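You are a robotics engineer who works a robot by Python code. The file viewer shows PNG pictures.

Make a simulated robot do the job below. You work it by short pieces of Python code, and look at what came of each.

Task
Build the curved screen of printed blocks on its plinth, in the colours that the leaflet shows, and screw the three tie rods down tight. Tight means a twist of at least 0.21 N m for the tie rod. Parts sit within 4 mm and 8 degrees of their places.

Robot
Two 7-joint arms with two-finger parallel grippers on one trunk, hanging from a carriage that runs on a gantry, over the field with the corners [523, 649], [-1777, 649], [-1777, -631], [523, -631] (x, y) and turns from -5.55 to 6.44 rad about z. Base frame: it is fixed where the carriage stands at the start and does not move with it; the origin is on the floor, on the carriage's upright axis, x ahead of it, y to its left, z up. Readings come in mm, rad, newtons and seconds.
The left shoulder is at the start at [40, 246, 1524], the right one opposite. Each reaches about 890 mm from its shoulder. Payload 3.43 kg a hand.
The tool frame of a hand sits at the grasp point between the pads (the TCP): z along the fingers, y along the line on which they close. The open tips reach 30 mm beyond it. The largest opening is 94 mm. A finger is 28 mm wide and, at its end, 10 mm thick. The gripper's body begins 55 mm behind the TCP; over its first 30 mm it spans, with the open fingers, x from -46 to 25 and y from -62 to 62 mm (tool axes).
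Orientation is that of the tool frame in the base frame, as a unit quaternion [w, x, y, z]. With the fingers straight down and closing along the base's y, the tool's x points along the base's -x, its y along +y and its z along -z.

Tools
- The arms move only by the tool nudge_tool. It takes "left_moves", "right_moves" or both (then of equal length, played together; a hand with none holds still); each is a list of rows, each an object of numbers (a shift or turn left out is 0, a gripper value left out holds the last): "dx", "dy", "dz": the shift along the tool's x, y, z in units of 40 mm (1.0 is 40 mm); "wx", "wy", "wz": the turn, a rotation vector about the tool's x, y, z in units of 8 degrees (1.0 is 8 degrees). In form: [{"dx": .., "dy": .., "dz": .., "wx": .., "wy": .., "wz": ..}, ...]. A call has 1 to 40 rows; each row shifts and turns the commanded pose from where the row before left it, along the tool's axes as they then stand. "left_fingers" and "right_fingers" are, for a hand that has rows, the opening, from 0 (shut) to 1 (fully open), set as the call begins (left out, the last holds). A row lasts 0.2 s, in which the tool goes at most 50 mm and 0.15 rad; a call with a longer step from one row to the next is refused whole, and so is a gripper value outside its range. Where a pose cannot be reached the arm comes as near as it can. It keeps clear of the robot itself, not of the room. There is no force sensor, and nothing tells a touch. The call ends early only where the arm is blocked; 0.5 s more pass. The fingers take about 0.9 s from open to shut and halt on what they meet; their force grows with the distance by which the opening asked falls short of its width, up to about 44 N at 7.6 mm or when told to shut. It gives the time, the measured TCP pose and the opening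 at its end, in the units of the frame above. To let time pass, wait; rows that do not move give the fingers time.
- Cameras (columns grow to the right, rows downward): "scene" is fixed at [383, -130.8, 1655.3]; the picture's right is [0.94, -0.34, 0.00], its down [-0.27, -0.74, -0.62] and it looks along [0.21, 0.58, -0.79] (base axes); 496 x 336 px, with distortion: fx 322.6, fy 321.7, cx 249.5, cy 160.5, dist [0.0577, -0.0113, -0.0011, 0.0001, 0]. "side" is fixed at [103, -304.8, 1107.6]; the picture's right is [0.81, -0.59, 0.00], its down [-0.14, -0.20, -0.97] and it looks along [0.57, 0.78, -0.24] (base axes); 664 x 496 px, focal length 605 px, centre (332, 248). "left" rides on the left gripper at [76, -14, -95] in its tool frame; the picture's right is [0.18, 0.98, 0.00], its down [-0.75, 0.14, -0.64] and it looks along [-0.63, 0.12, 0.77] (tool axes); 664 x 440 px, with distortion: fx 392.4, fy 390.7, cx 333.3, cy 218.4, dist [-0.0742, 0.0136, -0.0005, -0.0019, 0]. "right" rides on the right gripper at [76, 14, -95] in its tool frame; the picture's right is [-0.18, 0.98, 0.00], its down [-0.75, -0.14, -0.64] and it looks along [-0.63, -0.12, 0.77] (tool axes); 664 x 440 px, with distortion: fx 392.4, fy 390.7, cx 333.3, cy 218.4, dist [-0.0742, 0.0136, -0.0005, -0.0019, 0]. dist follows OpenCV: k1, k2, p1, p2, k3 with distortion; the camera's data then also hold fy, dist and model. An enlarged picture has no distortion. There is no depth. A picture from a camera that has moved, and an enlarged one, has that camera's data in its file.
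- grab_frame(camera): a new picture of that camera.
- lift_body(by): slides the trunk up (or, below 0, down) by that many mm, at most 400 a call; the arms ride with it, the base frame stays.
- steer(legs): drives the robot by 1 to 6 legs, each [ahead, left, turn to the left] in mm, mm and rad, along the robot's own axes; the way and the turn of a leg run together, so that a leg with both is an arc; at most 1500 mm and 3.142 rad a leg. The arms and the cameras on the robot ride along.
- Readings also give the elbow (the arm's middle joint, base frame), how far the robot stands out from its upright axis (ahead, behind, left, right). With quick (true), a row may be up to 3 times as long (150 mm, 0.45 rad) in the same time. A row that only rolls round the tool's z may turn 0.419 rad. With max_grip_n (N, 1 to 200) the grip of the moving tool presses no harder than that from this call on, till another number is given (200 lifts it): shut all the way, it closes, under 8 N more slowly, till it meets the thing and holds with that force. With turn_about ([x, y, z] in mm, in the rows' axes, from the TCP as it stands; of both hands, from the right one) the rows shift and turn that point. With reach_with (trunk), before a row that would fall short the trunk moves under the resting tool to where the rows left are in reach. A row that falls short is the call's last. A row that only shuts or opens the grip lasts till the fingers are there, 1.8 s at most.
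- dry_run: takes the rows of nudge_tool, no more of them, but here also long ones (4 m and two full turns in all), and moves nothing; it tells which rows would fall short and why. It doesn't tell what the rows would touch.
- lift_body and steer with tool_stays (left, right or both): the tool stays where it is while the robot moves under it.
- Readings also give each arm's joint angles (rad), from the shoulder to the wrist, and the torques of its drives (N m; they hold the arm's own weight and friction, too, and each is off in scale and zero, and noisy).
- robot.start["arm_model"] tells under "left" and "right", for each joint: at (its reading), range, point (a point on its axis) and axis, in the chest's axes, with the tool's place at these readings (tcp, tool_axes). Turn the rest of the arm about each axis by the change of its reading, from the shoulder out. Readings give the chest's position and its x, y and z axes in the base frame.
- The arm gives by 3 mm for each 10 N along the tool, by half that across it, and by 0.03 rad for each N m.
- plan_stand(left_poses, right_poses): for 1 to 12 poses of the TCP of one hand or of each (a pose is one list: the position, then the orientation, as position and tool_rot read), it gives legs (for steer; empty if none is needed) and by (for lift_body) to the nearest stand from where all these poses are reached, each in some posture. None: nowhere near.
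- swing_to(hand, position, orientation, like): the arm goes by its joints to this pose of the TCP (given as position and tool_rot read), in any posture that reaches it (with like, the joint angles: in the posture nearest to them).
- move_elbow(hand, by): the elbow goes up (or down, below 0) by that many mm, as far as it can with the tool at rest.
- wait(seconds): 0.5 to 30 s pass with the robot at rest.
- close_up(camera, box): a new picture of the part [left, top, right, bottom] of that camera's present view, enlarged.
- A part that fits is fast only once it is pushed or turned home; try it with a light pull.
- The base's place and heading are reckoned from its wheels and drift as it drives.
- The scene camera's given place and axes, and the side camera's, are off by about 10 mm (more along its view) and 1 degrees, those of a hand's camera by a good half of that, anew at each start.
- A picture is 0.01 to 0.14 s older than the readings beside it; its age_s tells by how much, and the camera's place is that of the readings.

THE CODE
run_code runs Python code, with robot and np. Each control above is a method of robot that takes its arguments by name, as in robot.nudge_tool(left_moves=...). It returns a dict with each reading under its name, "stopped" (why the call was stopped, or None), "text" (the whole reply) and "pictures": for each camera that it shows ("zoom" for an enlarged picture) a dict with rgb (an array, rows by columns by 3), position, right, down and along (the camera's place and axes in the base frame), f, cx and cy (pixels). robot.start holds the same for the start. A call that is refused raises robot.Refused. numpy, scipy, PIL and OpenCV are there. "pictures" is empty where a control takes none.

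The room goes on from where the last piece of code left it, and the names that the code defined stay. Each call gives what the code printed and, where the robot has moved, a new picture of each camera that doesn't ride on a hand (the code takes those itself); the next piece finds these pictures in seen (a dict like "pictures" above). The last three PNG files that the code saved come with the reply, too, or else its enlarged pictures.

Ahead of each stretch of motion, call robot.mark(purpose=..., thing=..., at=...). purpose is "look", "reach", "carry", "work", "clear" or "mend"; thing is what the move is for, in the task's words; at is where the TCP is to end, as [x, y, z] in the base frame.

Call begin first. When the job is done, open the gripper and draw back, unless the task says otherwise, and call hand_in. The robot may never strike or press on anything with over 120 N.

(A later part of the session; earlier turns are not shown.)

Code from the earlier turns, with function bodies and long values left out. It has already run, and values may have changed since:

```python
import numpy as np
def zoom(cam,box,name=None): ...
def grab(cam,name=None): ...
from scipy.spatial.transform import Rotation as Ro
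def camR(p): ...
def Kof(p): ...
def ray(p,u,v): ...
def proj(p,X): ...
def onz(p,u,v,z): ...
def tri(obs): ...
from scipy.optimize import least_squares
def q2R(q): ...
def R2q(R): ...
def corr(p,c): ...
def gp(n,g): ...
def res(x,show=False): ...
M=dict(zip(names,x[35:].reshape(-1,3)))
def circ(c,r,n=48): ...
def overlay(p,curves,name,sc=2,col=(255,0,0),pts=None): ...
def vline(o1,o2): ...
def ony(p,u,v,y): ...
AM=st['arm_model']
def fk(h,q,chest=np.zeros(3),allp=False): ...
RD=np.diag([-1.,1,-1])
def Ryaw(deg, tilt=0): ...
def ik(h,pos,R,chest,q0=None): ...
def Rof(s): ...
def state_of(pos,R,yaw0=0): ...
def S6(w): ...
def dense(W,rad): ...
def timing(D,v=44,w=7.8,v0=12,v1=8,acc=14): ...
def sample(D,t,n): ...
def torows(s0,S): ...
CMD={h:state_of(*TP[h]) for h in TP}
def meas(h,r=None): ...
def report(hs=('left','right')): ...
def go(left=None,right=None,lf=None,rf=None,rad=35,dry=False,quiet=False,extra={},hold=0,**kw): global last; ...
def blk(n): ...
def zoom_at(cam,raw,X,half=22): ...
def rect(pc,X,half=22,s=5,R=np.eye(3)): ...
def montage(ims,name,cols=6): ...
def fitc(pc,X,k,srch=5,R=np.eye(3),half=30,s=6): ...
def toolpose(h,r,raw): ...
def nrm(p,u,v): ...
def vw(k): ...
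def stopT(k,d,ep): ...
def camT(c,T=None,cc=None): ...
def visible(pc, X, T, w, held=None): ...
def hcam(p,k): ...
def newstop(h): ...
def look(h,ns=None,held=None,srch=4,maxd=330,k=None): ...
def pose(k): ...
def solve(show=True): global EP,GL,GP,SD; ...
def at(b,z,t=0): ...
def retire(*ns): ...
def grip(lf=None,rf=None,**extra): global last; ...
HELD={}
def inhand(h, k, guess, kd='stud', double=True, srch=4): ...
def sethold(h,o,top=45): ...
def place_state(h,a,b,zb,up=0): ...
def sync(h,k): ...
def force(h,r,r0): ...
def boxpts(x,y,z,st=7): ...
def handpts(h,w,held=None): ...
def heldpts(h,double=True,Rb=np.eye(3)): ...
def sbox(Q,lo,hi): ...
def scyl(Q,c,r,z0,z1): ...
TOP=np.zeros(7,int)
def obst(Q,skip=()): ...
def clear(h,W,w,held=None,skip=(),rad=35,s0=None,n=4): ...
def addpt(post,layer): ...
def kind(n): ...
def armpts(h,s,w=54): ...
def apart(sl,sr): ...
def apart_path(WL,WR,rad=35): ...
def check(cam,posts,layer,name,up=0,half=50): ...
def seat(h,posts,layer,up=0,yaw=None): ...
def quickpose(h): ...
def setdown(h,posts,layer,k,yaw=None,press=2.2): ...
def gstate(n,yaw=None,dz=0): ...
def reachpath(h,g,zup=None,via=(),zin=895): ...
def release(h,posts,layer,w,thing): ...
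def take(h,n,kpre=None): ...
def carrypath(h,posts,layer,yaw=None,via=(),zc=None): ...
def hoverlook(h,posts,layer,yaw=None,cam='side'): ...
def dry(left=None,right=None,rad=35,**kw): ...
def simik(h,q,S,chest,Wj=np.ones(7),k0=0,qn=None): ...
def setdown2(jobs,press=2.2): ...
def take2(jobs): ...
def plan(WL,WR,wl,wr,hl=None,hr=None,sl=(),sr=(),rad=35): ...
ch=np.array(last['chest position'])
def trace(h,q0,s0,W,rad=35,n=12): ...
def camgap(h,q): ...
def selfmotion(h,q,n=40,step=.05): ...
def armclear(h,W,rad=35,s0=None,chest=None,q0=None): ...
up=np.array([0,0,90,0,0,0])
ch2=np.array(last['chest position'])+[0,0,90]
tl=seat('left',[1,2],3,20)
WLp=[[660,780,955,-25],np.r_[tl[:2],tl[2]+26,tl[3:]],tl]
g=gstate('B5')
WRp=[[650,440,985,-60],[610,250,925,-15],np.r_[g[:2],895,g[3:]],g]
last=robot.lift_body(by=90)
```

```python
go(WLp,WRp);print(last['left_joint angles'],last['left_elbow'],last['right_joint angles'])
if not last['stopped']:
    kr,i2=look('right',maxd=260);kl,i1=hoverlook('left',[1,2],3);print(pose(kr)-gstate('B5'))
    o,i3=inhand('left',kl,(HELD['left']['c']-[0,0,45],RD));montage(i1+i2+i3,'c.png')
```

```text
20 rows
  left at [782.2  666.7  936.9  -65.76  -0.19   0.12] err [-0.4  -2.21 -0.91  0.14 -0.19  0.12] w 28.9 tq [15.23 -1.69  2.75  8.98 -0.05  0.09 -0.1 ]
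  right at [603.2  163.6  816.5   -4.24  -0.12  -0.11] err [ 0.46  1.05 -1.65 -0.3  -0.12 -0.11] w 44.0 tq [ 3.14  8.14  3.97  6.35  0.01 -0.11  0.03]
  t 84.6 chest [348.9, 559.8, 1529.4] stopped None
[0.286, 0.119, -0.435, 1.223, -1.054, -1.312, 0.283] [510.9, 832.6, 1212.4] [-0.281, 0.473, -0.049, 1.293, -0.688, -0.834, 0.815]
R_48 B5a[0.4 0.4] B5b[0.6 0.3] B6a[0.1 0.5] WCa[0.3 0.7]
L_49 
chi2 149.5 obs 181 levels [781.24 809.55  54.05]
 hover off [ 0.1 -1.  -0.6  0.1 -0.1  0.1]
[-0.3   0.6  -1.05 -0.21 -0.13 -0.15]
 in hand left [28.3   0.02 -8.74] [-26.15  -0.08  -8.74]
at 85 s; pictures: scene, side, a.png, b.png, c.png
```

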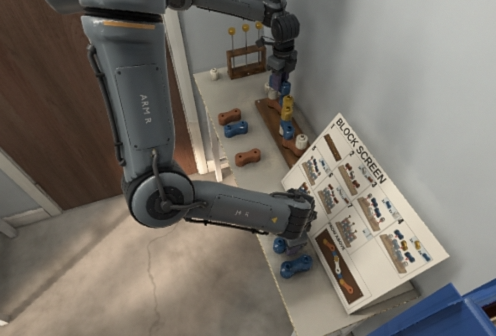

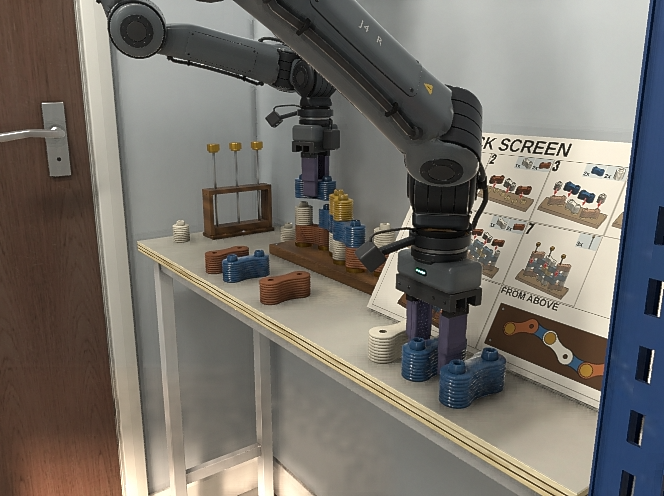

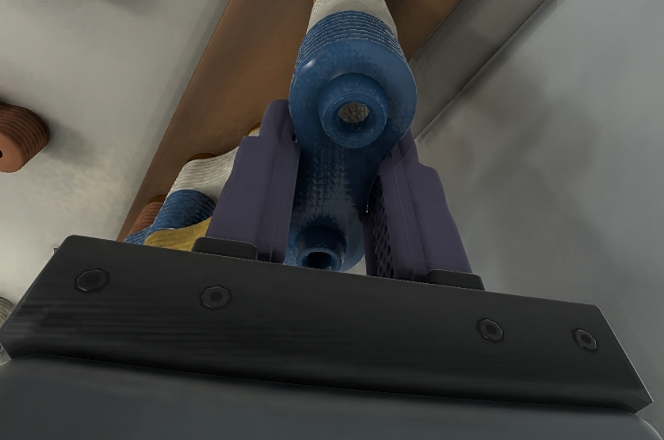

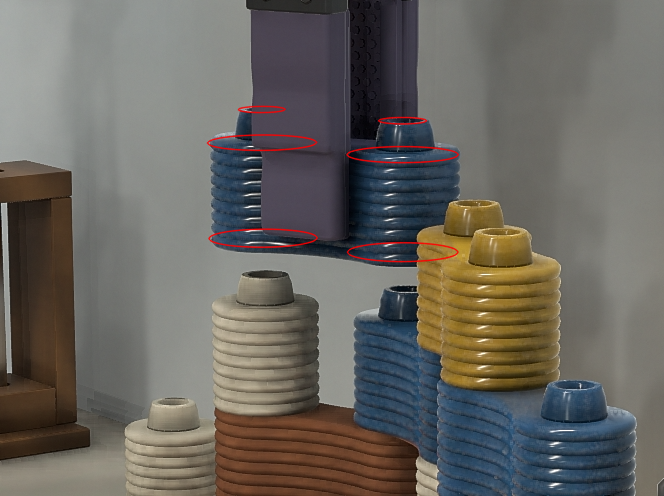

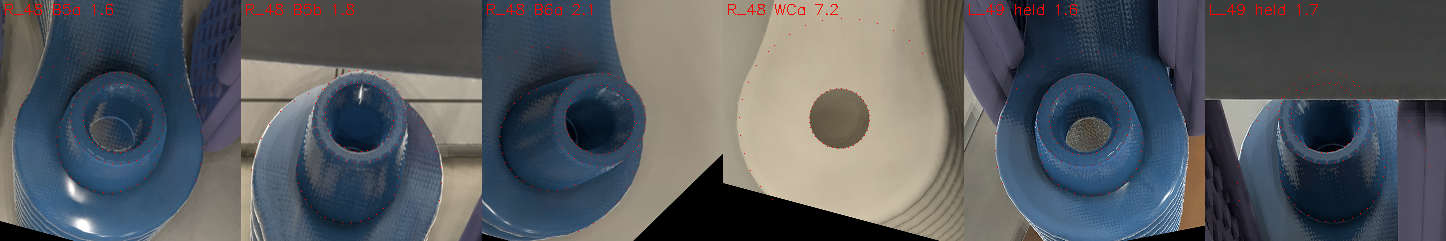

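```python
ok=setdown2({'left':([1,2],3,kl,None)})
take2({'right':('B5',kr)});check('side',[1,2],3,'a.png')
TOP[1]=TOP[2]=3
g=gstate('S3',-25);c=CMD['left'];WLp=[np.r_[c[:2],978,c[3:]],np.r_[g[:2],975,-30],np.r_[g[:2],880,g[3:]],g]
tr=seat('right',[5,6],3,20);c=CMD['right'];WRp=[np.r_[c[:2],900,c[3:]],[630,330,945,-25],[680,440,962,-50],np.r_[tr[:2],tr[2]+24,tr[3:]],tr]
plan(WLp,WRp,52,29,None,heldpts('right'),['S3'],(),rad=30)
```

```text
seated left off [ 0.3  0.4 -0.   0.1 -0.2 -0. ] F [-4.   1.5 11.3] w 28.9
  right at [603.4  164.   816.1   -3.9   -0.12  -0.23] err [ 0.66  1.45 -2.05  0.05 -0.12 -0.23] w 29.0 tq [ 3.34  8.04  3.63  6.08 -0.01 -0.07  0.04]
  t 86.5 chest [349.0, 559.9, 1529.4] stopped None
 in hand right [26.6   0.25 -9.27] [-27.7    0.2   -9.27]
 held right {'c': array([-0.48,  0.23, 35.73]), 'ang': np.float64(0.052894906975378714)}
 clear left wall 3@0.56, table 7@1.00, post2 10@0.00, post1 11@0.00
 arm left wall 22, K2 64, K1 71 | margins [1.33 0.41 2.07 0.76 0.18 0.46 2.44] camgap 22 end q [ 0.33  0.21 -0.42  0.79 -0.56 -0.94  0.38]
 clear right table 5@0.00, WCb 12@0.00, post6 14@1.00, post5 14@1.00
 arm right wall 63, leaflet 92, B6b 145 | margins [0.78 0.41 2.21 0.7  0.37 0.46 1.02] camgap 59 end q [ 0.06  0.03 -0.36  1.43 -0.48 -1.47  1.98]
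 hands apart [336. 343. 368. 319. 256. 190. 165. 161.]
 plan ok
at 87 s; pictures: scene, side, b.png, c.png, a.png
```

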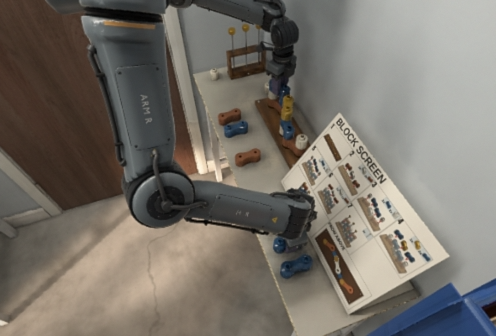

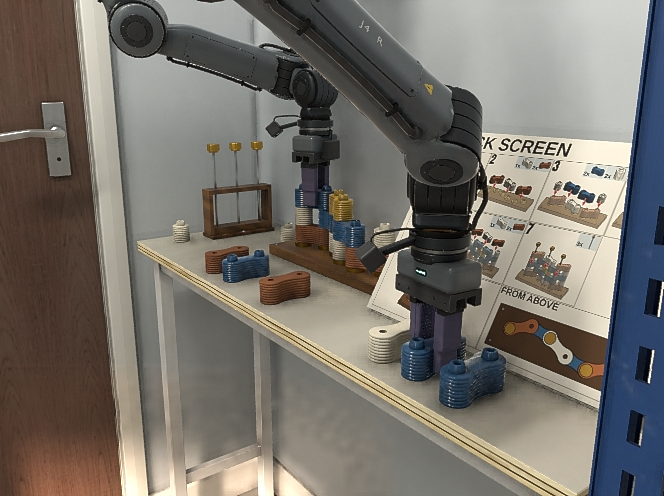

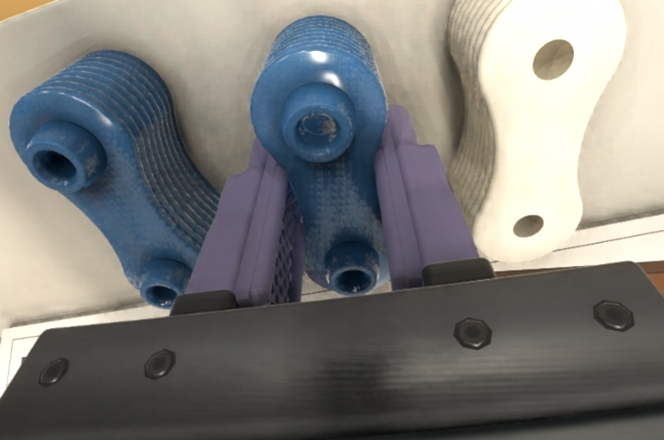

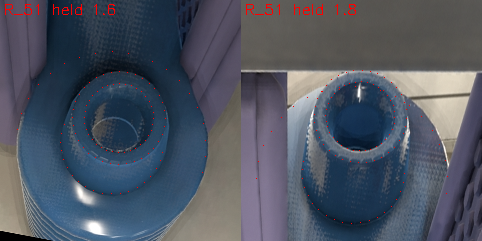

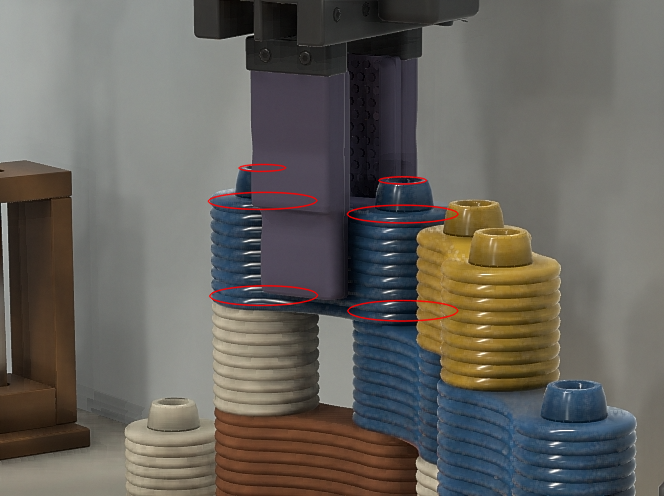

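```python
def handpts(h,w,held=None):
    s=-14 if h=='left' else 14;L=[]
    for g in(1,-1):L+=[boxpts((-13.5,13.5),(g*w/2,g*(w/2+10)),(0,30),5),boxpts((-16,16),(g*w/2,g*(w/2+16)),(-55,0),8)]
    L+=[boxpts((-25,25),(-50,50),(-110,-55),12),boxpts((-46,-25),(-18,18),(-96,-56),12),boxpts((62,106),(s-23,s+23),(-128,-94),12)]
    L+=[circ([0,0,z],r,24) for z,r in((-112,40),(-135,40),(-155,56),(-190,58),(-230,56))]
    if held is not None:L.append(held)
    return np.vstack(L)
WLp[0][2]=972;WLp[1][2]=968
if plan(WLp,WRp,52,29,None,heldpts('right'),['S3'],(),rad=30):
    release('left',[1,2],3,52,'blue block of the third layer')
    robot.mark(purpose='carry',thing='blue block of the third layer, posts 5 and 6 (left hand reaches for a round white block)',at=list(seat('right',[5,6],3)[:3]))
    go(WLp,WRp,rad=30)
    if not last['stopped']:
        kl,i2=look('left',maxd=260);kr,i1=hoverlook('right',[5,6],3);print(pose(kl)-gstate('S3',-25))
        o,i3=inhand('right',kr,(HELD['right']['c']-[0,0,45],RD));montage(i1+i2+i3,'c.png')
```

```text
clear left table 7@1.00, post2 10@0.00, post1 11@0.00, plinth 13@0.90
 arm left wall 22, K2 64, K1 71 | margins [1.33 0.44 2.07 0.76 0.21 0.5  2.45] camgap 24 end q [ 0.33  0.21 -0.42  0.79 -0.55 -0.94  0.38]
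 clear right table 5@0.00, WCb 12@0.00, post6 14@1.00, post5 14@1.00
 arm right wall 63, leaflet 92, B6b 145 | margins [0.78 0.41 2.21 0.7  0.37 0.46 1.02] camgap 59 end q [ 0.06  0.03 -0.36  1.43 -0.48 -1.47  1.98]
 hands apart [336. 343. 374. 326. 256. 189. 165. 161.]
 plan ok
  left at [783.4  669.3  916.5  -65.76  -0.25   0.03] err [ 0.85  0.37  0.89  0.13 -0.25  0.03] w 51.8 tq [13.83 -1.43  3.38  8.52 -0.15  0.01 -0.06]
  t 87.5 chest [349.1, 559.8, 1529.4] stopped None
14 rows
  left at [796.1  795.   818.8  -25.07   0.27   0.17] err [ 0.18  1.62  0.56 -0.07  0.27  0.17] w 51.8 tq [14.04  2.22  2.96  7.02 -0.21 -0.1   0.01]
  right at [755.   469.3  938.1  -66.08   0.16  -0.38] err [-0.39  1.55  0.82 -0.25  0.16 -0.38] w 28.9 tq [10.42 -3.71  0.65  9.7   0.02 -0.11 -0.05]
  t 90.9 chest [348.9, 559.8, 1529.4] stopped None
L_52 S3[ 0.  -0.1]
R_53 
chi2 149.5 obs 182 levels [781.22 809.53  54.05]
 hover off [-0.4  0.3  0.3 -0.1  0.2 -0.4]
[-0.14  0.81 -0.24 -0.07  0.29  0.12]
 in hand right [26.67  0.17 -9.25] [-27.63   0.18  -9.25]
at 91 s; pictures: scene, side, a.png, b.png, c.png
```

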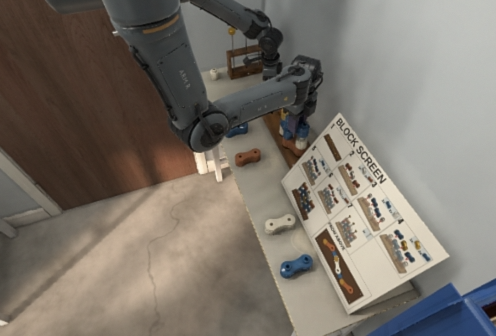

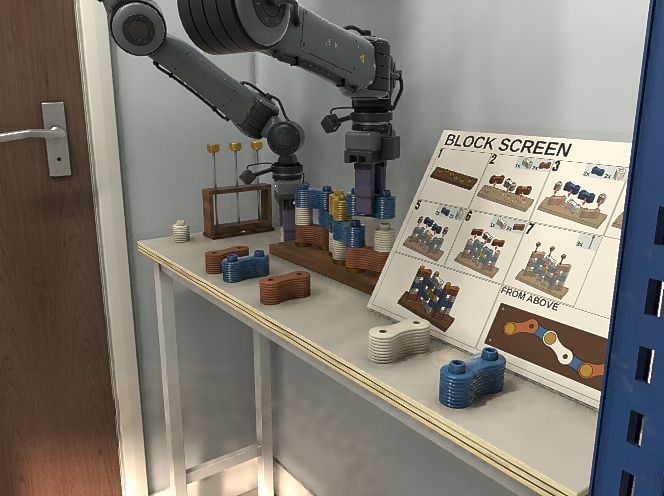

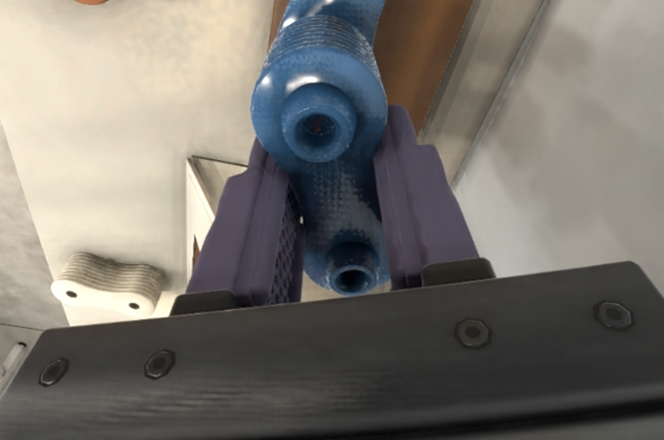

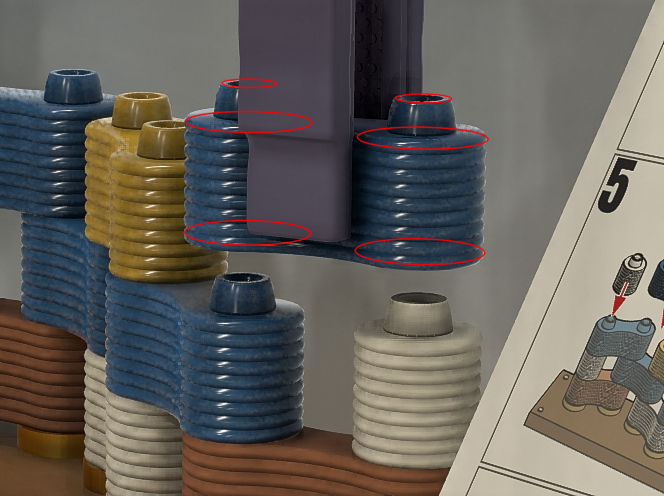

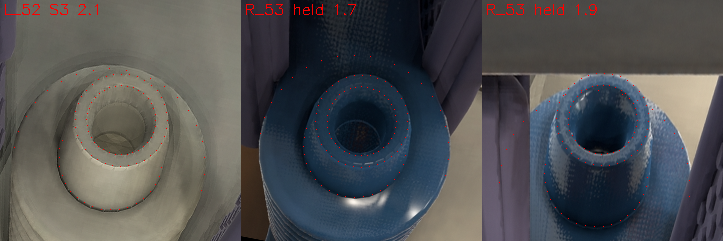

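```python
ok=setdown2({'right':([5,6],3,kr,None)})
take2({'left':('S3',kl)});check('side',[5,6],3,'b.png')
TOP[5]=TOP[6]=3
g=gstate('B6');c=CMD['right'];WRp=[np.r_[c[:2],978,c[3:]],[655,410,970,-45],[600,200,925,-10],np.r_[g[:2],895,g[3:]],g]
for yaw in(-30,-50,-70):
    tl=seat('left',[6],4,20,yaw);c=CMD['left'];WLp=[np.r_[c[:2],930,c[3:]],[770,740,990,-30],[755,560,995,(yaw-30)/2],np.r_[tl[:2],tl[2]+22,tl[3:]],tl]
    armclear('left',WLp);clear('left',WLp,35,heldpts('left',False));clear('left',[tl-[0,0,20,0,0,0]],50,s0=tl)
```

```text
seated right off [ 0.1 -0.1 -0.4 -0.1 -0.1 -0.2] F [-3.5  0.2 10.1] w 28.9
  left at [796.3  795.4  818.7  -25.07   0.27   0.17] err [ 0.38  2.02  0.46 -0.07  0.27  0.17] w 33.1 tq [14.71  1.48  2.8   7.18 -0.07  0.06 -0.06]
  t 93.0 chest [349.1, 559.7, 1530.5] stopped None
 in hand left [-0.8  -0.1  -8.26]
 held left {'c': array([-0.8 , -0.1 , 36.74]), 'ang': 0}
 arm left wall 22, K2 65, K1 71 | margins [1.24 0.14 1.84 0.79 0.37 0.36 2.12] camgap 15 end q [ 0.44 -0.26 -0.72  0.94 -0.66 -1.39  0.88]
  posture risk
 clear left table 5@0.00, post6 14@1.00, wall 17@0.00, plinth 22@0.00
 clear left post6 10@1.00, post5 13@1.00, leaflet 27@1.00, wall 46@0.00
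 arm left wall 22, K2 65, K1 71 | margins [1.24 0.14 1.82 0.79 0.36 0.36 2.29] camgap 15 end q [ 0.48 -0.25 -0.74  0.9  -0.77 -1.36  0.65]
  posture risk
 clear left table 5@0.00, post6 14@1.00, wall 17@0.00, plinth 22@0.00
 clear left post6 10@1.00, post5 22@1.00, leaflet 29@1.00, wall 46@0.00
 arm left wall 22, K2 65, K1 71 | margins [1.24 0.15 1.79 0.79 0.35 0.36 2.4 ] camgap 15 end q [ 0.52 -0.25 -0.78  0.86 -0.86 -1.31  0.41]
  posture risk
 clear left table 5@0.00, post6 14@1.00, wall 17@0.00, plinth 22@0.00
 clear left post6 10@1.00, post5 28@1.00, leaflet 31@1.00, wall 45@0.00
at 93 s; pictures: scene, side, a.png, c.png, b.png
```

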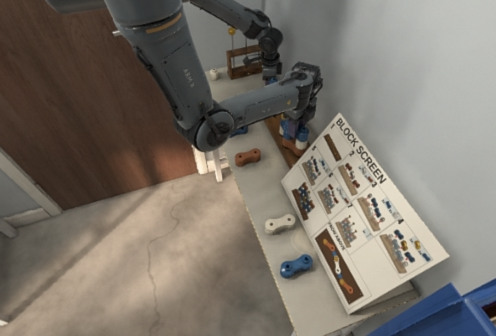

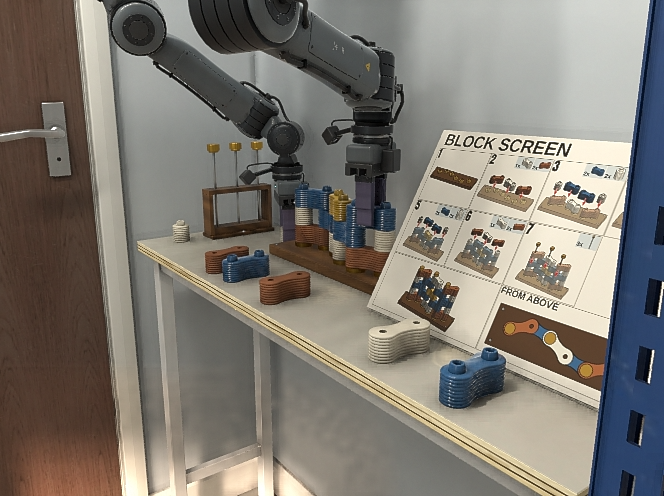

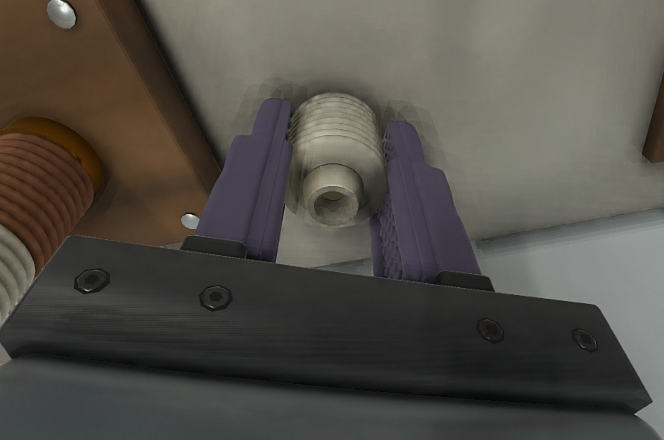

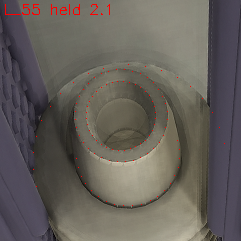

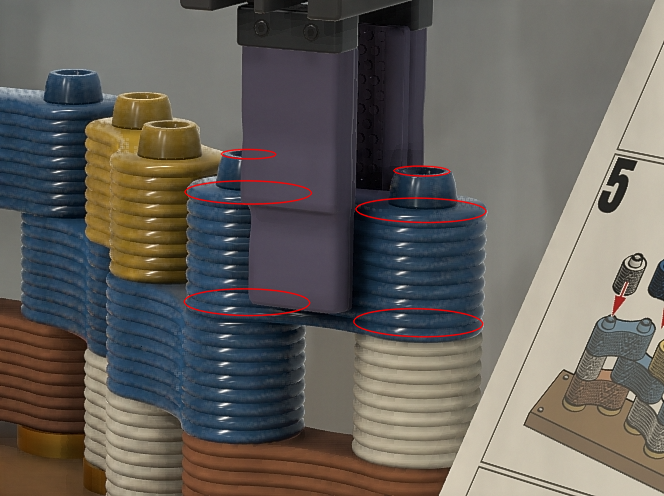

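```python
c=CMD['left'];WLp=[np.r_[c[:2],935,c[3:]],[760,700,992,-32]]
if plan(WLp,WRp,33,46,heldpts('left',False),None,(),['B6']):
    release('right',[5,6],3,46,'blue block of the third layer')
    robot.mark(purpose='carry',thing='round white block of the fourth layer, post 6 (right hand reaches for a blue block)',at=list(seat('left',[6],4,0,-45)[:3]))
    go(WLp,WRp)
    if not last['stopped']:
        kr,i2=look('right',maxd=260);kl,i1=look('left',held=20,maxd=260);solve(False);print(pose(kr)-gstate('B6'));montage(i1+i2,'c.png');sync('left',kl)
        tl=seat('left',[6],4,20,-45);WLp=[[752,560,995,-40],np.r_[tl[:2],tl[2]+22,tl[3:]],tl]
        plan(WLp+[tl-[0,0,22,0,0,0]],None,33,0,heldpts('left',False),sl=[6])
```

```text
clear left table 5@0.00, post1 13@0.71, wall 17@0.00, plinth 23@0.00
 arm left wall 22, K2 65, K1 70 | margins [1.22 0.33 2.18 0.77 0.39 0.35 2.45] camgap 14 end q [ 0.07 -0.08 -0.03  1.54 -1.07 -1.65  0.55]
 clear right table 7@1.00, post5 7@0.00, post6 8@0.00, post4 36@0.00
 arm right wall 62, leaflet 84, B6b 134 | margins [0.76 0.4  2.19 0.66 0.33 0.41 1.05] camgap 50 end q [-0.28  0.47  0.14  1.19 -0.74 -0.8   0.55]
 hands apart [164. 210. 293. 380. 347. 337. 351. 356.]
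 plan ok
  right at [754.7  467.7  914.5  -66.08  -0.04   0.57] err [-0.68 -0.05 -0.58 -0.25 -0.04  0.57] w 45.8 tq [10.51 -3.24  0.31  8.91  0.15 -0.08  0.06]
  t 94.5 chest [349.1, 559.7, 1530.5] stopped None
16 rows
  left at [759.7  699.8  991.9  -32.05  -0.36  -0.02] err [-0.3  -0.2  -0.1  -0.05 -0.36 -0.02] w 33.1 tq [11.57 -2.54  0.21  8.94 -0.11 -0.03 -0.06]
  right at [593.3   97.9  818.9    1.26   0.12  -0.11] err [-1.46  1.26  0.68  0.24  0.12 -0.11] w 45.8 tq [ 3.39  9.36  3.8   5.55  0.08 -0.22  0.08]
  t 98.8 chest [349.2, 559.7, 1530.5] stopped None
R_56 B6a[-0.   0.2] B6b[0.1 0.2]
L_57 S3_3[0.1 0.4] S4_3[0.6 0.2]
chi2 150.6 obs 186 levels [781.23 809.56  54.05]
[-1.55  0.17  0.65  0.26  0.03 -0.07]
 clear left post5 18@1.00, leaflet 28@1.00, post1 29@0.00, post3 31@0.31
 arm left wall 51, leaflet 82, post6 164 | margins [1.22 0.14 1.78 0.8  0.42 0.35 2.3 ] camgap 13 end q [ 0.48 -0.26 -0.78  0.83 -0.66 -1.29  0.65]
  posture risk
 hands apart [349. 332. 309. 285. 264. 247. 245. 245.]
 plan NOT ok
at 99 s; pictures: scene, side, c.png
```

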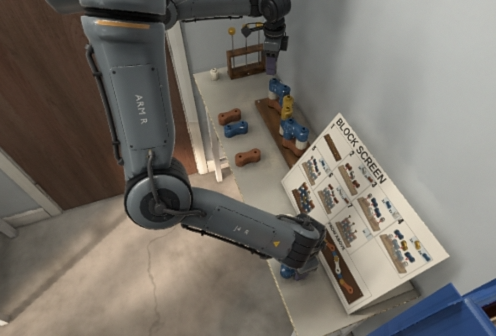

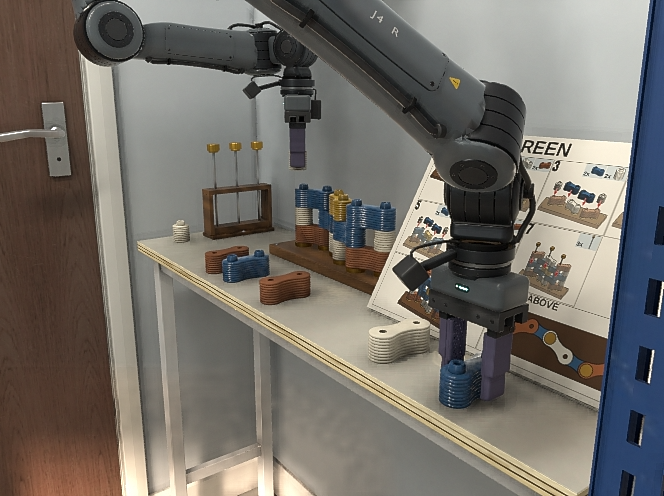

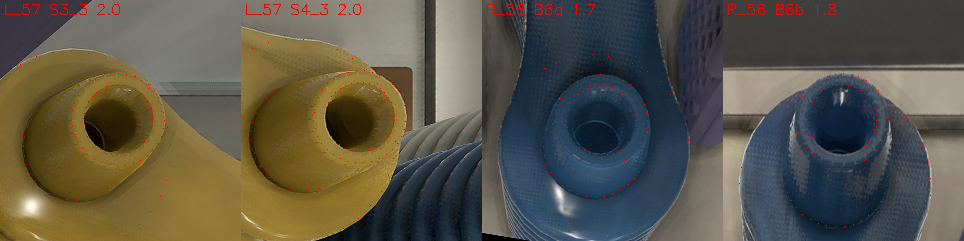

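```python
def swingroom(h):
    global ch
    ch=np.array(last['chest position']);rg=np.array(AM[h]['range']);E=[];W5=[]
    for stp in(.05,-.05):
        for q,e in selfmotion(h,last[h+'_joint angles'],90,stp):
            if (q<rg[:,0]).any() or (q>rg[:,1]).any():break
            E.append(e);W5.append(fk(h,q,ch,True)[2][4])
    E=np.array(E);W5=np.array(W5);print(' swing room',h,'elbow y',E[:,1].min().round(),E[:,1].max().round(),'wrist x max',W5[:,0].max().round(),'z min',W5[:,2].min().round());return E[:,1].max()<975 and W5[:,0].max()<812
if swingroom('left'):
    go(WLp);print(last['left_joint angles'])
    if not last['stopped']:
        kl,i1=hoverlook('left',[6],4,-45);o,i3=inhand('left',kl,(HELD['left']['c']-[0,0,45],RD),double=False);montage(i1+i3,'c.png')
```

```text
swing room left elbow y 771.0 804.0 wrist x max 751.0 z min 1173.0
9 rows
  left at [765.5  442.2  972.   -45.03   0.06  -0.15] err [-0.77 -1.2  -2.29 -0.03  0.06 -0.15] w 33.1 tq [15.55 -9.71  3.17  8.86 -0.19 -0.08 -0.03]
  t 101.5 chest [347.5, 560.2, 1529.0] stopped None
[0.56, -0.248, -0.829, 0.829, -0.944, -1.258, 0.96]
L_58 
chi2 150.6 obs 186 levels [781.23 809.56  54.05]
 hover off [-0.6 -1.1 -1.1 -0.   0.1 -0.2]
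 in hand left [-0.9  -0.05 -8.27]
at 102 s; pictures: scene, side, a.png, b.png, c.png
```

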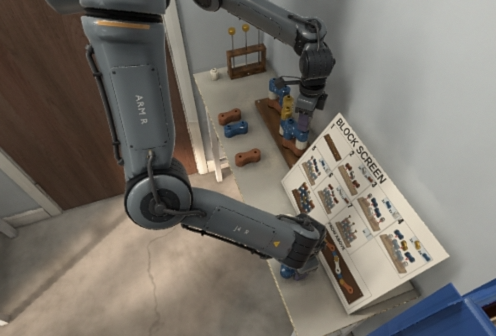

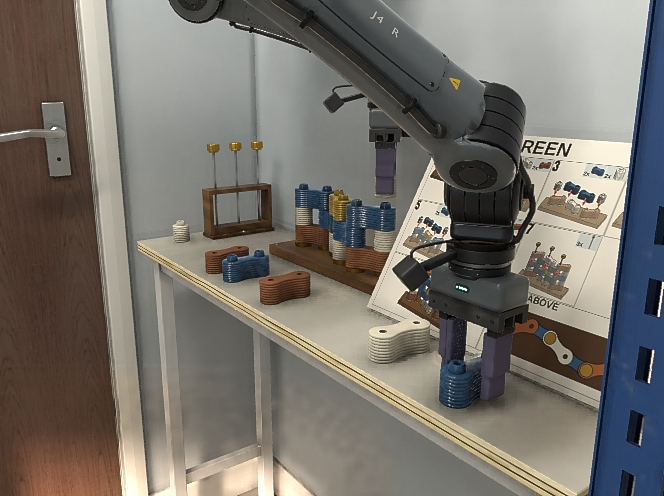

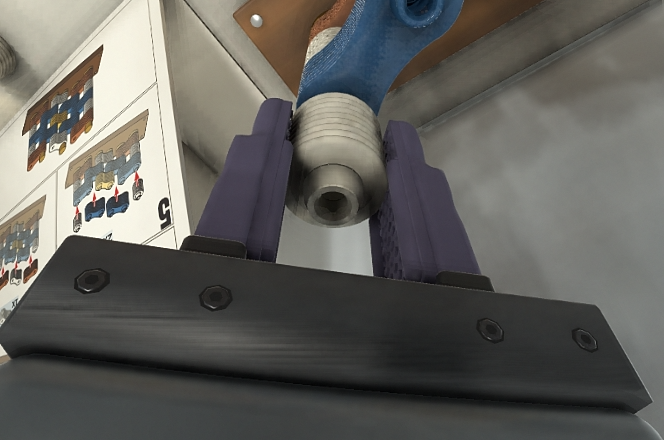

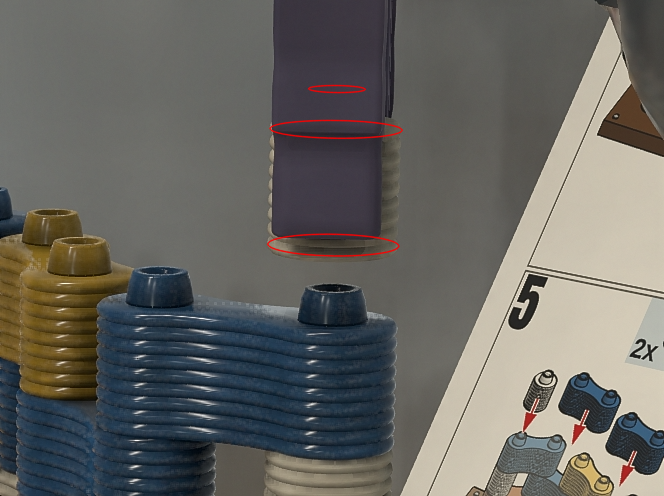

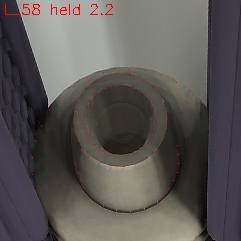

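```python
ok=setdown2({'left':([6],4,kl,-45)})
take2({'right':('B6',kr)});check('side',[6],4,'b.png')
TOP[6]=4
g=gstate('S1',10);c=CMD['left'];WLp=[np.r_[c[:2],1008,c[3:]],[690,590,1000,-25],[620,860,930,5],np.r_[g[:2],890,g[3:]],g]
tr=seat('right',[4,5],4,20);c=CMD['right'];WRp=[np.r_[c[:2],895,c[3:]],[600,300,945,-40],[660,490,992,-85],np.r_[tr[:2],tr[2]+22,tr[3:]],tr]
plan(WLp,WRp,52,29,None,heldpts('right'),['S1'],(),rad=30)
```

```text
seated left off [ 1.   0.3 -0.2 -0.   0.2 -0.1] F [-1.3  1.6  3.8] w 33.1
  right at [593.6   97.7  818.5    1.15   0.11   0.  ] err [-1.16  1.06  0.28  0.13  0.11  0.  ] w 28.1 tq [ 3.87  9.59  3.99  5.91  0.04 -0.14  0.05]
  t 103.4 chest [347.6, 560.2, 1529.0] stopped None
 in hand right [25.75  0.1  -7.44] [-28.65  -0.3   -7.44]
 held right {'c': array([-1.34, -0.1 , 37.56]), 'ang': np.float64(0.42291743088341416)}
 clear left table 7@1.00, post6 8@0.06, K1 14@0.94, rack 14@0.94
 arm left far -2, K1 20, wall 42 | margins [0.82 0.15 1.72 0.75 0.   0.25 1.63] camgap 30 end q [-0.24  0.49 -0.1   1.29 -0.7  -0.84  0.96]
  posture risk
 clear right table 5@0.00, post5 14@1.00, post4 14@1.00, post6 18@0.96
 arm right wall 69, leaflet 134, post6 159 | margins [0.7  0.37 2.07 0.59 0.4  0.36 0.63] camgap 54 end q [ 0.06 -0.03 -0.5   1.51 -0.1  -1.58  2.37]
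 hands apart [282. 261. 266. 240. 233. 257. 289. 301.]
 plan NOT ok
at 103 s; pictures: scene, side, c.png, b.png
```

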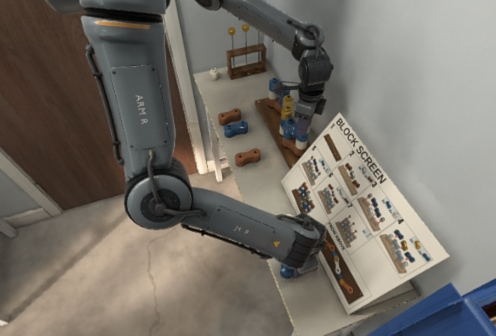

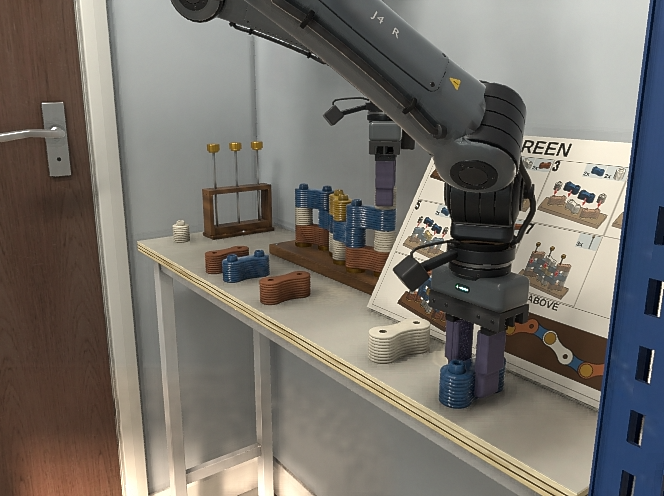

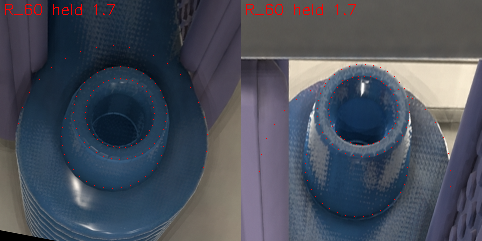

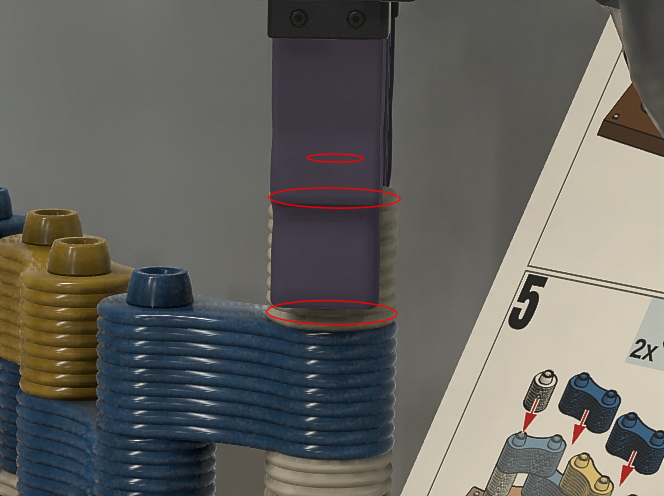

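```python
c=CMD['left'];ch=np.array(last['chest position'])
for y1,y2,y3,xm in[(-10,30,45,690),(0,45,60,690),(10,60,60,690),(-10,30,30,720),(0,40,40,720),(20,60,75,700)]:
    g=gstate('S1',y3);W=[np.r_[c[:2],1008,c[3:]],[xm,560,1000,y1],[650,760,960,y2],[615,900,915,y3],np.r_[g[:2],885,g[3:]],g]
    print(y1,y2,y3,xm);armclear('left',W,30);print('   elbow',fk('left',armclear.q,ch,True)[2][3].round());clear('left',W,52,None,['S1'],30)
```

```text
-10 30 45 690
 arm left far 9, K1 20, wall 42 | margins [0.79 0.15 1.72 0.71 0.23 0.3  1.36] camgap 40 end q [-0.27  0.38  0.05  1.29 -0.66 -0.92  1.39]
  posture risk
   elbow [ 334.  934. 1218.]
 clear left table 7@1.00, post6 8@0.05, rack 10@0.95, K1 13@0.95
0 45 60 690
 arm left far 13, K1 20, wall 42 | margins [0.79 0.15 1.72 0.69 0.29 0.31 1.25] camgap 40 end q [-0.28  0.33  0.12  1.3  -0.62 -0.95  1.55]
  posture risk
   elbow [ 330.  918. 1213.]
 clear left rack 7@0.95, table 7@1.00, post6 8@0.05, K1 12@0.85
10 60 60 690
 arm left far 13, K1 20, wall 41 | margins [0.79 0.15 1.73 0.68 0.32 0.32 1.13] camgap 41 end q [-0.28  0.32  0.13  1.3  -0.62 -0.96  1.54]
  posture risk
   elbow [ 330.  917. 1212.]
 clear left rack 7@0.95, table 7@1.00, post6 8@0.05, K1 12@0.88
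-10 30 30 720
 arm left far 5, K1 20, wall 42 | margins [0.8  0.15 1.72 0.71 0.26 0.32 1.4 ] camgap 40 end q [-0.26  0.43 -0.01  1.29 -0.68 -0.88  1.21]
  posture risk
   elbow [ 338.  946. 1223.]
 clear left table 7@1.00, post6 8@0.05, K1 13@0.95, rack 14@0.95
0 40 40 720
 arm left far 8, K1 20, wall 42 | margins [0.79 0.15 1.72 0.7  0.31 0.33 1.32] camgap 40 end q [-0.27  0.39  0.04  1.29 -0.66 -0.91  1.31]
  posture risk
   elbow [ 335.  936. 1219.]
 clear left table 7@1.00, post6 8@0.05, rack 11@0.95, K1 14@0.95
20 60 75 700
 arm left far 20, K1 20, wall 41 | margins [0.78 0.15 1.73 0.67 0.35 0.33 1.14] camgap 41 end q [-0.28  0.26  0.2   1.31 -0.57 -1.    1.68]
  posture risk
   elbow [ 327.  898. 1207.]
 clear left table 7@1.00, post6 8@0.04, rack 8@0.96, K1 13@0.96
at 103 s; pictures: none, as the robot has not moved
```

```python
def ik5(h,s,q5,q0=None,chest=None):
    chest=np.array(last['chest position']) if chest is None else chest;rg=np.array(AM[h]['range']);q0=np.array(AM[h]['at'] if q0 is None else q0);R=Rof(S6(s))
    def f(q):
        p,Rt=fk(h,q,chest);return np.r_[p-s[:3],200*Ro.from_matrix(Rt@R.T).as_rotvec(),50*(q[4]-q5)]
    r=least_squares(f,np.clip(q0,rg[:,0]+.02,rg[:,1]-.02),bounds=(rg[:,0]+.01,rg[:,1]-.01));return r.x,np.linalg.norm(r.fun)
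def jointpath(h,q0,q1,w,held=None,skip=()):
    ch=np.array(last['chest position']);H=handpts(h,w,held);best={};bA={};cg=99;tr=[]
    for t in np.linspace(0,1,25):
        q=np.array(q0)*(1-t)+np.array(q1)*t;p,R,pts,ax=fk(h,q,ch,True);cg=min(cg,camgap(h,q));tr.append(np.r_[p,np.degrees(np.arccos(-R[2,2]))])
        for k,d in obst(p+H@R.T,skip).items():best[k]=min(best.get(k,1e9),d.min())
        for k,d in obst(np.vstack([np.linspace(pts[3],pts[4],8),np.linspace(pts[4],pts[5],3)])).items():bA[k]=min(bA.get(k,1e9),d.min()-52)
    print(' hand',['%s %.0f'%z for z in sorted(best.items(),key=lambda z:z[1])[:4]],'arm',['%s %.0f'%z for z in sorted(bA.items(),key=lambda z:z[1])[:3]],'camgap',round(cg));print(np.array(tr)[::4].round())
W1=[np.r_[c[:2],1004,c[3:]],[720,480,1008,-40]];armclear('left',W1,20);q0=armclear.q
g=gstate('S1',0);pre=g+[0,0,75,0,0,0]
for q5 in(0,.3):
    q1,e=ik5('left',pre,q5);print(q1.round(2),e,fk('left',q1,ch,True)[2][3].round());jointpath('left',q0,q1,52)
    armclear('left',[g],s0=pre,q0=q1);qq=armclear.q
    tl=np.r_[M['P1'][:2],975,-35,0,0];armclear('left',[np.r_[g[:2],900,g[3:]],[625,850,960,-10],[680,740,995,-30],tl+[0,0,22,0,0,0],tl],s0=g,q0=qq)
```

```text
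arm left wall 38, leaflet 86, post6 131 | margins [1.45 0.15 1.7  0.73 0.19 0.4  1.83] camgap 35 end q [ 0.29 -0.23 -0.55  1.21 -1.28 -1.61  1.17]
  posture risk
[-0.27 -0.17  0.55  1.65 -0.   -1.34 -0.57] 1.1384774964633071e-13 [ 325.  766. 1197.]
 hand ['post1 -15', 'post2 -1', 'K1 1', 'rack 3'] arm ['far 46', 'K1 49', 'wall 52'] camgap 23
[[ 719.  479. 1009.    0.]
 [ 734.  505.  997.    8.]
 [ 749.  555.  977.   13.]
 [ 753.  629.  950.   15.]
 [ 737.  725.  922.   13.]
 [ 692.  836.  899.    8.]
 [ 615.  952.  893.    0.]]
 arm left K1 19, far 46, K2 75 | margins [0.89 0.24 2.01 0.87 1.47 0.67 2.43] camgap 33 end q [-0.18 -0.12  0.56  1.35 -0.   -1.13 -0.57]
 arm left K1 21, far 46, wall 47 | margins [0.73 0.23 2.01 0.57 1.36 0.36 2.43] camgap 12 end q [ 0.02 -0.   -0.29  1.57  0.04 -1.59 -0.36]
[-0.21 -0.23  0.56  1.64  0.3  -1.33 -0.89] 2.9006691412878663e-12 [ 342.  747. 1197.]
 hand ['post1 -11', 'K1 -6', 'post2 -4', 'rack -4'] arm ['wall 37', 'far 46', 'K1 49'] camgap 23
[[ 719.  479. 1009.    0.]
 [ 742.  501. 1002.    8.]
 [ 766.  549.  986.   14.]
 [ 776.  626.  960.   16.]
 [ 759.  726.  929.   14.]
 [ 706.  840.  903.    9.]
 [ 615.  952.  893.    0.]]
 arm left K1 19, far 46, K2 75 | margins [0.94 0.17 1.9  0.88 1.17 0.68 2.11] camgap 34 end q [-0.11 -0.21  0.67  1.34  0.22 -1.11 -0.88]
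  posture risk
 arm left K1 21, far 46, wall 47 | margins [0.75 0.17 1.91 0.59 0.97 0.35 2.11] camgap 12 end q [ 0.03 -0.01 -0.36  1.55  0.39 -1.58 -0.64]
  posture risk
at 103 s; pictures: none, as the robot has not moved
```

```python
for mid in([640,620,975,10],[625,660,965,20],[640,560,985,0]):
    W1=[np.r_[c[:2],1004,c[3:]],[715,490,1004,-15],mid];armclear('left',W1,25);q0=armclear.q;clear('left',W1,52,rad=25)
    g=gstate('S1',0);pre=g+[0,0,75,0,0,0];q1,e=ik5('left',pre,-.1);jointpath('left',q0,q1,52)
```

```text
arm left wall 38, leaflet 88, post6 134 | margins [1.   0.15 1.7  0.74 0.36 0.35 1.4 ] camgap 41 end q [-0.15  0.03 -0.39  1.74 -1.04 -1.61  1.6 ]
  posture risk
 clear left post6 8@0.10, post5 21@0.00, leaflet 29@0.00, wall 46@0.00
 hand ['K1 -1', 'rack 5', 'S1 40', 'far 40'] arm ['far 46', 'K1 59', 'K2 91'] camgap 26
[[639. 619. 976.   0.]
 [666. 656. 967.   3.]
 [685. 702. 955.   5.]
 [693. 758. 940.   5.]
 [685. 820. 924.   5.]
 [660. 887. 908.   3.]
 [615. 952. 893.   0.]]
 arm left wall 38, leaflet 88, post6 134 | margins [0.92 0.15 1.7  0.71 0.36 0.35 1.32] camgap 41 end q [-0.23  0.1  -0.33  1.81 -0.99 -1.55  1.69]
  posture risk
 clear left post6 8@0.09, post5 21@0.00, leaflet 29@0.00, wall 46@0.00
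 hand ['K1 -4', 'rack 3', 'far 40', 'S1 41'] arm ['far 46', 'K1 61', 'K2 94'] camgap 28
[[624. 659. 966.   0.]
 [654. 694. 959.   2.]
 [675. 738. 950.   3.]
 [684. 788. 938.   4.]
 [679. 843. 925.   3.]
 [656. 899. 909.   2.]
 [615. 952. 893.   0.]]
 arm left wall 39, leaflet 87, post6 133 | margins [1.08 0.15 1.7  0.74 0.36 0.35 1.44] camgap 41 end q [-0.07 -0.04 -0.52  1.65 -1.05 -1.65  1.56]
  posture risk
 clear left post6 8@0.12, post5 21@0.00, leaflet 29@0.00, wall 46@0.00
code71:10: RuntimeWarning: invalid value encountered in arccos
  q=np.array(q0)*(1-t)+np.array(q1)*t;p,R,pts,ax=fk(h,q,ch,True);cg=min(cg,camgap(h,q));tr.append(np.r_[p,np.degrees(np.arccos(-R[2,2]))])
 hand ['K1 -1', 'rack 9', 'S1 39', 'post1 39'] arm ['far 46', 'K1 57', 'K2 89'] camgap 24
[[639. 559. 986.  nan]
 [668. 598. 975.   4.]
 [690. 649. 960.   7.]
 [700. 713. 942.   8.]
 [694. 788. 924.   7.]
 [666. 869. 906.   4.]
 [615. 952. 893.   0.]]
at 103 s; pictures: none, as the robot has not moved
```

```python
W1=[np.r_[c[:2],1004,c[3:]],[715,490,1004,-25],[620,600,970,-5]];armclear('left',W1,25);q0=armclear.q;clear('left',W1,52,rad=25);print(dry(W1,rad=25),apart_path(W1,None))
g=gstate('S1',0);mid=np.array([590,810,935,0,0,0.]);q1,e=ik5('left',mid,0);jointpath('left',q0,q1,52)
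W2=[np.r_[g[0]-5,g[1],895,g[3:]],g+[0,0,40,0,0,0],g];armclear('left',W2,s0=mid,q0=q1);clear('left',W2,52,None,['S1'],s0=mid)
```

```text
arm left wall 39, leaflet 87, post6 133 | margins [1.03 0.15 1.7  0.74 0.29 0.35 1.46] camgap 40 end q [-0.13  0.05 -0.48  1.71 -1.15 -1.59  1.54]
  posture risk
 clear left post6 8@0.12, post5 21@0.00, leaflet 29@0.00, wall 46@0.00
 hands apart [245. 245. 244. 232. 232. 234. 238. 241.]
True 231.57311962095213
 hand ['OC1b 93', 'OC1a 94', 'B3b 97', 'B3a 102'] arm ['K1 154', 'wall 185', 'far 188'] camgap 26
[[619. 599. 971.   0.]
 [622. 613. 966.   3.]
 [625. 635. 960.   5.]
 [626. 666. 953.   6.]
 [622. 706. 945.   5.]
 [610. 755. 939.   3.]
 [590. 810. 935.  nan]]
 arm left K1 19, far 46, K2 75 | margins [0.62 0.27 2.04 0.59 1.21 0.62 2.72] camgap 31 end q [-0.23 -0.02  0.47  1.34 -0.19 -1.12 -0.29]
 clear left table 7@1.00, K1 13@0.85, rack 17@0.85, far 40@0.65
at 103 s; pictures: scene, side
```

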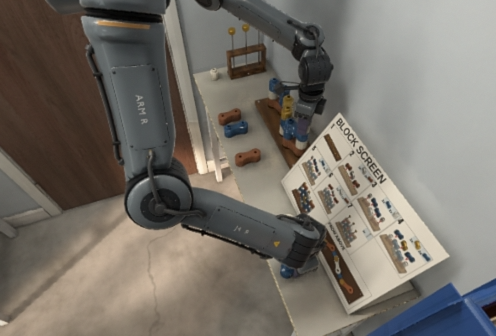

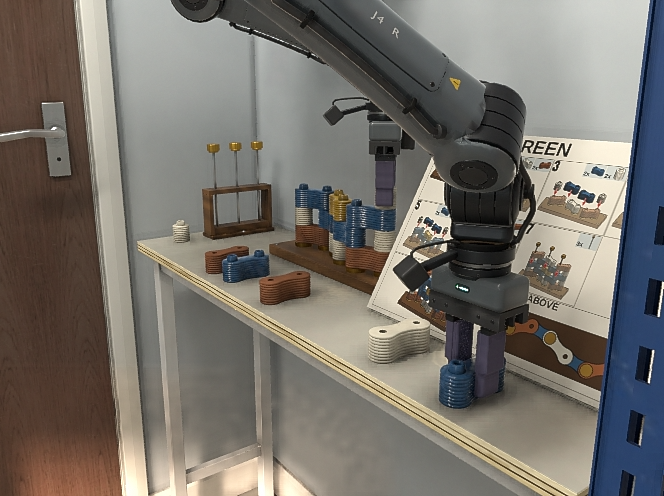

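```python
release('left',[6],4,52,'round white block of the fourth layer')
robot.mark(purpose='reach',thing='last round white block',at=list(g[:3]))
go(W1,rad=25);print(last['left_joint angles'])
if not last['stopped']:
    last=robot.swing_to(hand='left',position=list(mid[:3]),orientation=R2q(Rof(mid)),like=[float(z) for z in q1])
    CMD['left']=mid.copy();report(['left']);print(last['left_joint angles'],last['left_elbow'])
    kl,i1=look('left',maxd=260);solve(False);sync('left',kl);montage(i1,'c.png')
    g=gstate('S1',0);WLp=[np.r_[g[0]-5,g[1],895,g[3:]],g+[0,0,40,0,0,0],g]
    ok=plan(WLp,WRp,52,29,None,heldpts('right'),['S1'],(),rad=30)
```

```text
left at [765.4  443.   953.4  -45.03  -0.11   0.04] err [-0.87 -0.4   1.31 -0.03 -0.11  0.04] w 52.3 tq [ 16.52 -10.4    3.29   7.8   -0.16  -0.07  -0.06]
  t 104.2 chest [347.5, 560.2, 1528.9] stopped None
10 rows
  left at [620.2  600.1  970.5   -5.04   0.12   0.22] err [ 0.2   0.1   0.5  -0.04  0.12  0.22] w 52.3 tq [14.39 -2.56  6.95  5.36 -0.2   0.06 -0.07]
  t 108.0 chest [347.5, 560.3, 1529.4] stopped None
[0.833, 0.319, -1.698, 1.689, -1.258, -0.737, 2.775]
  left at [589.5  811.2  934.5    0.    -0.11   0.  ] err [-0.5   1.2  -0.5   0.   -0.11  0.  ] w 52.3 tq [ 0.23  0.5   0.54  8.49 -0.02 -0.15  0.  ]
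  t 111.8 chest [347.5, 560.3, 1529.2] stopped None
[-0.538, -0.014, 0.019, 1.922, 0.002, -1.386, -0.028] [241.2, 802.1, 1222.4]
L_61 
chi2 150.6 obs 186 levels [781.23 809.56  54.05]
Traceback (most recent call last):
  File "code74", line 8, in <module>
    kl,i1=look('left',maxd=260);solve(False);sync('left',kl);montage(i1,'c.png')
                                                             ~~~~~~~^^^^^^^^^^^^
  File "code18", line 17, in montage
    h,w=ims[0].shape[:2];rows=-(-len(ims)//cols);out=np.zeros((rows*h,min(cols,len(ims))*w,3),np.uint8)
        ~~~^^^
IndexError: list index out of range
at 112 s; pictures: scene, side
```

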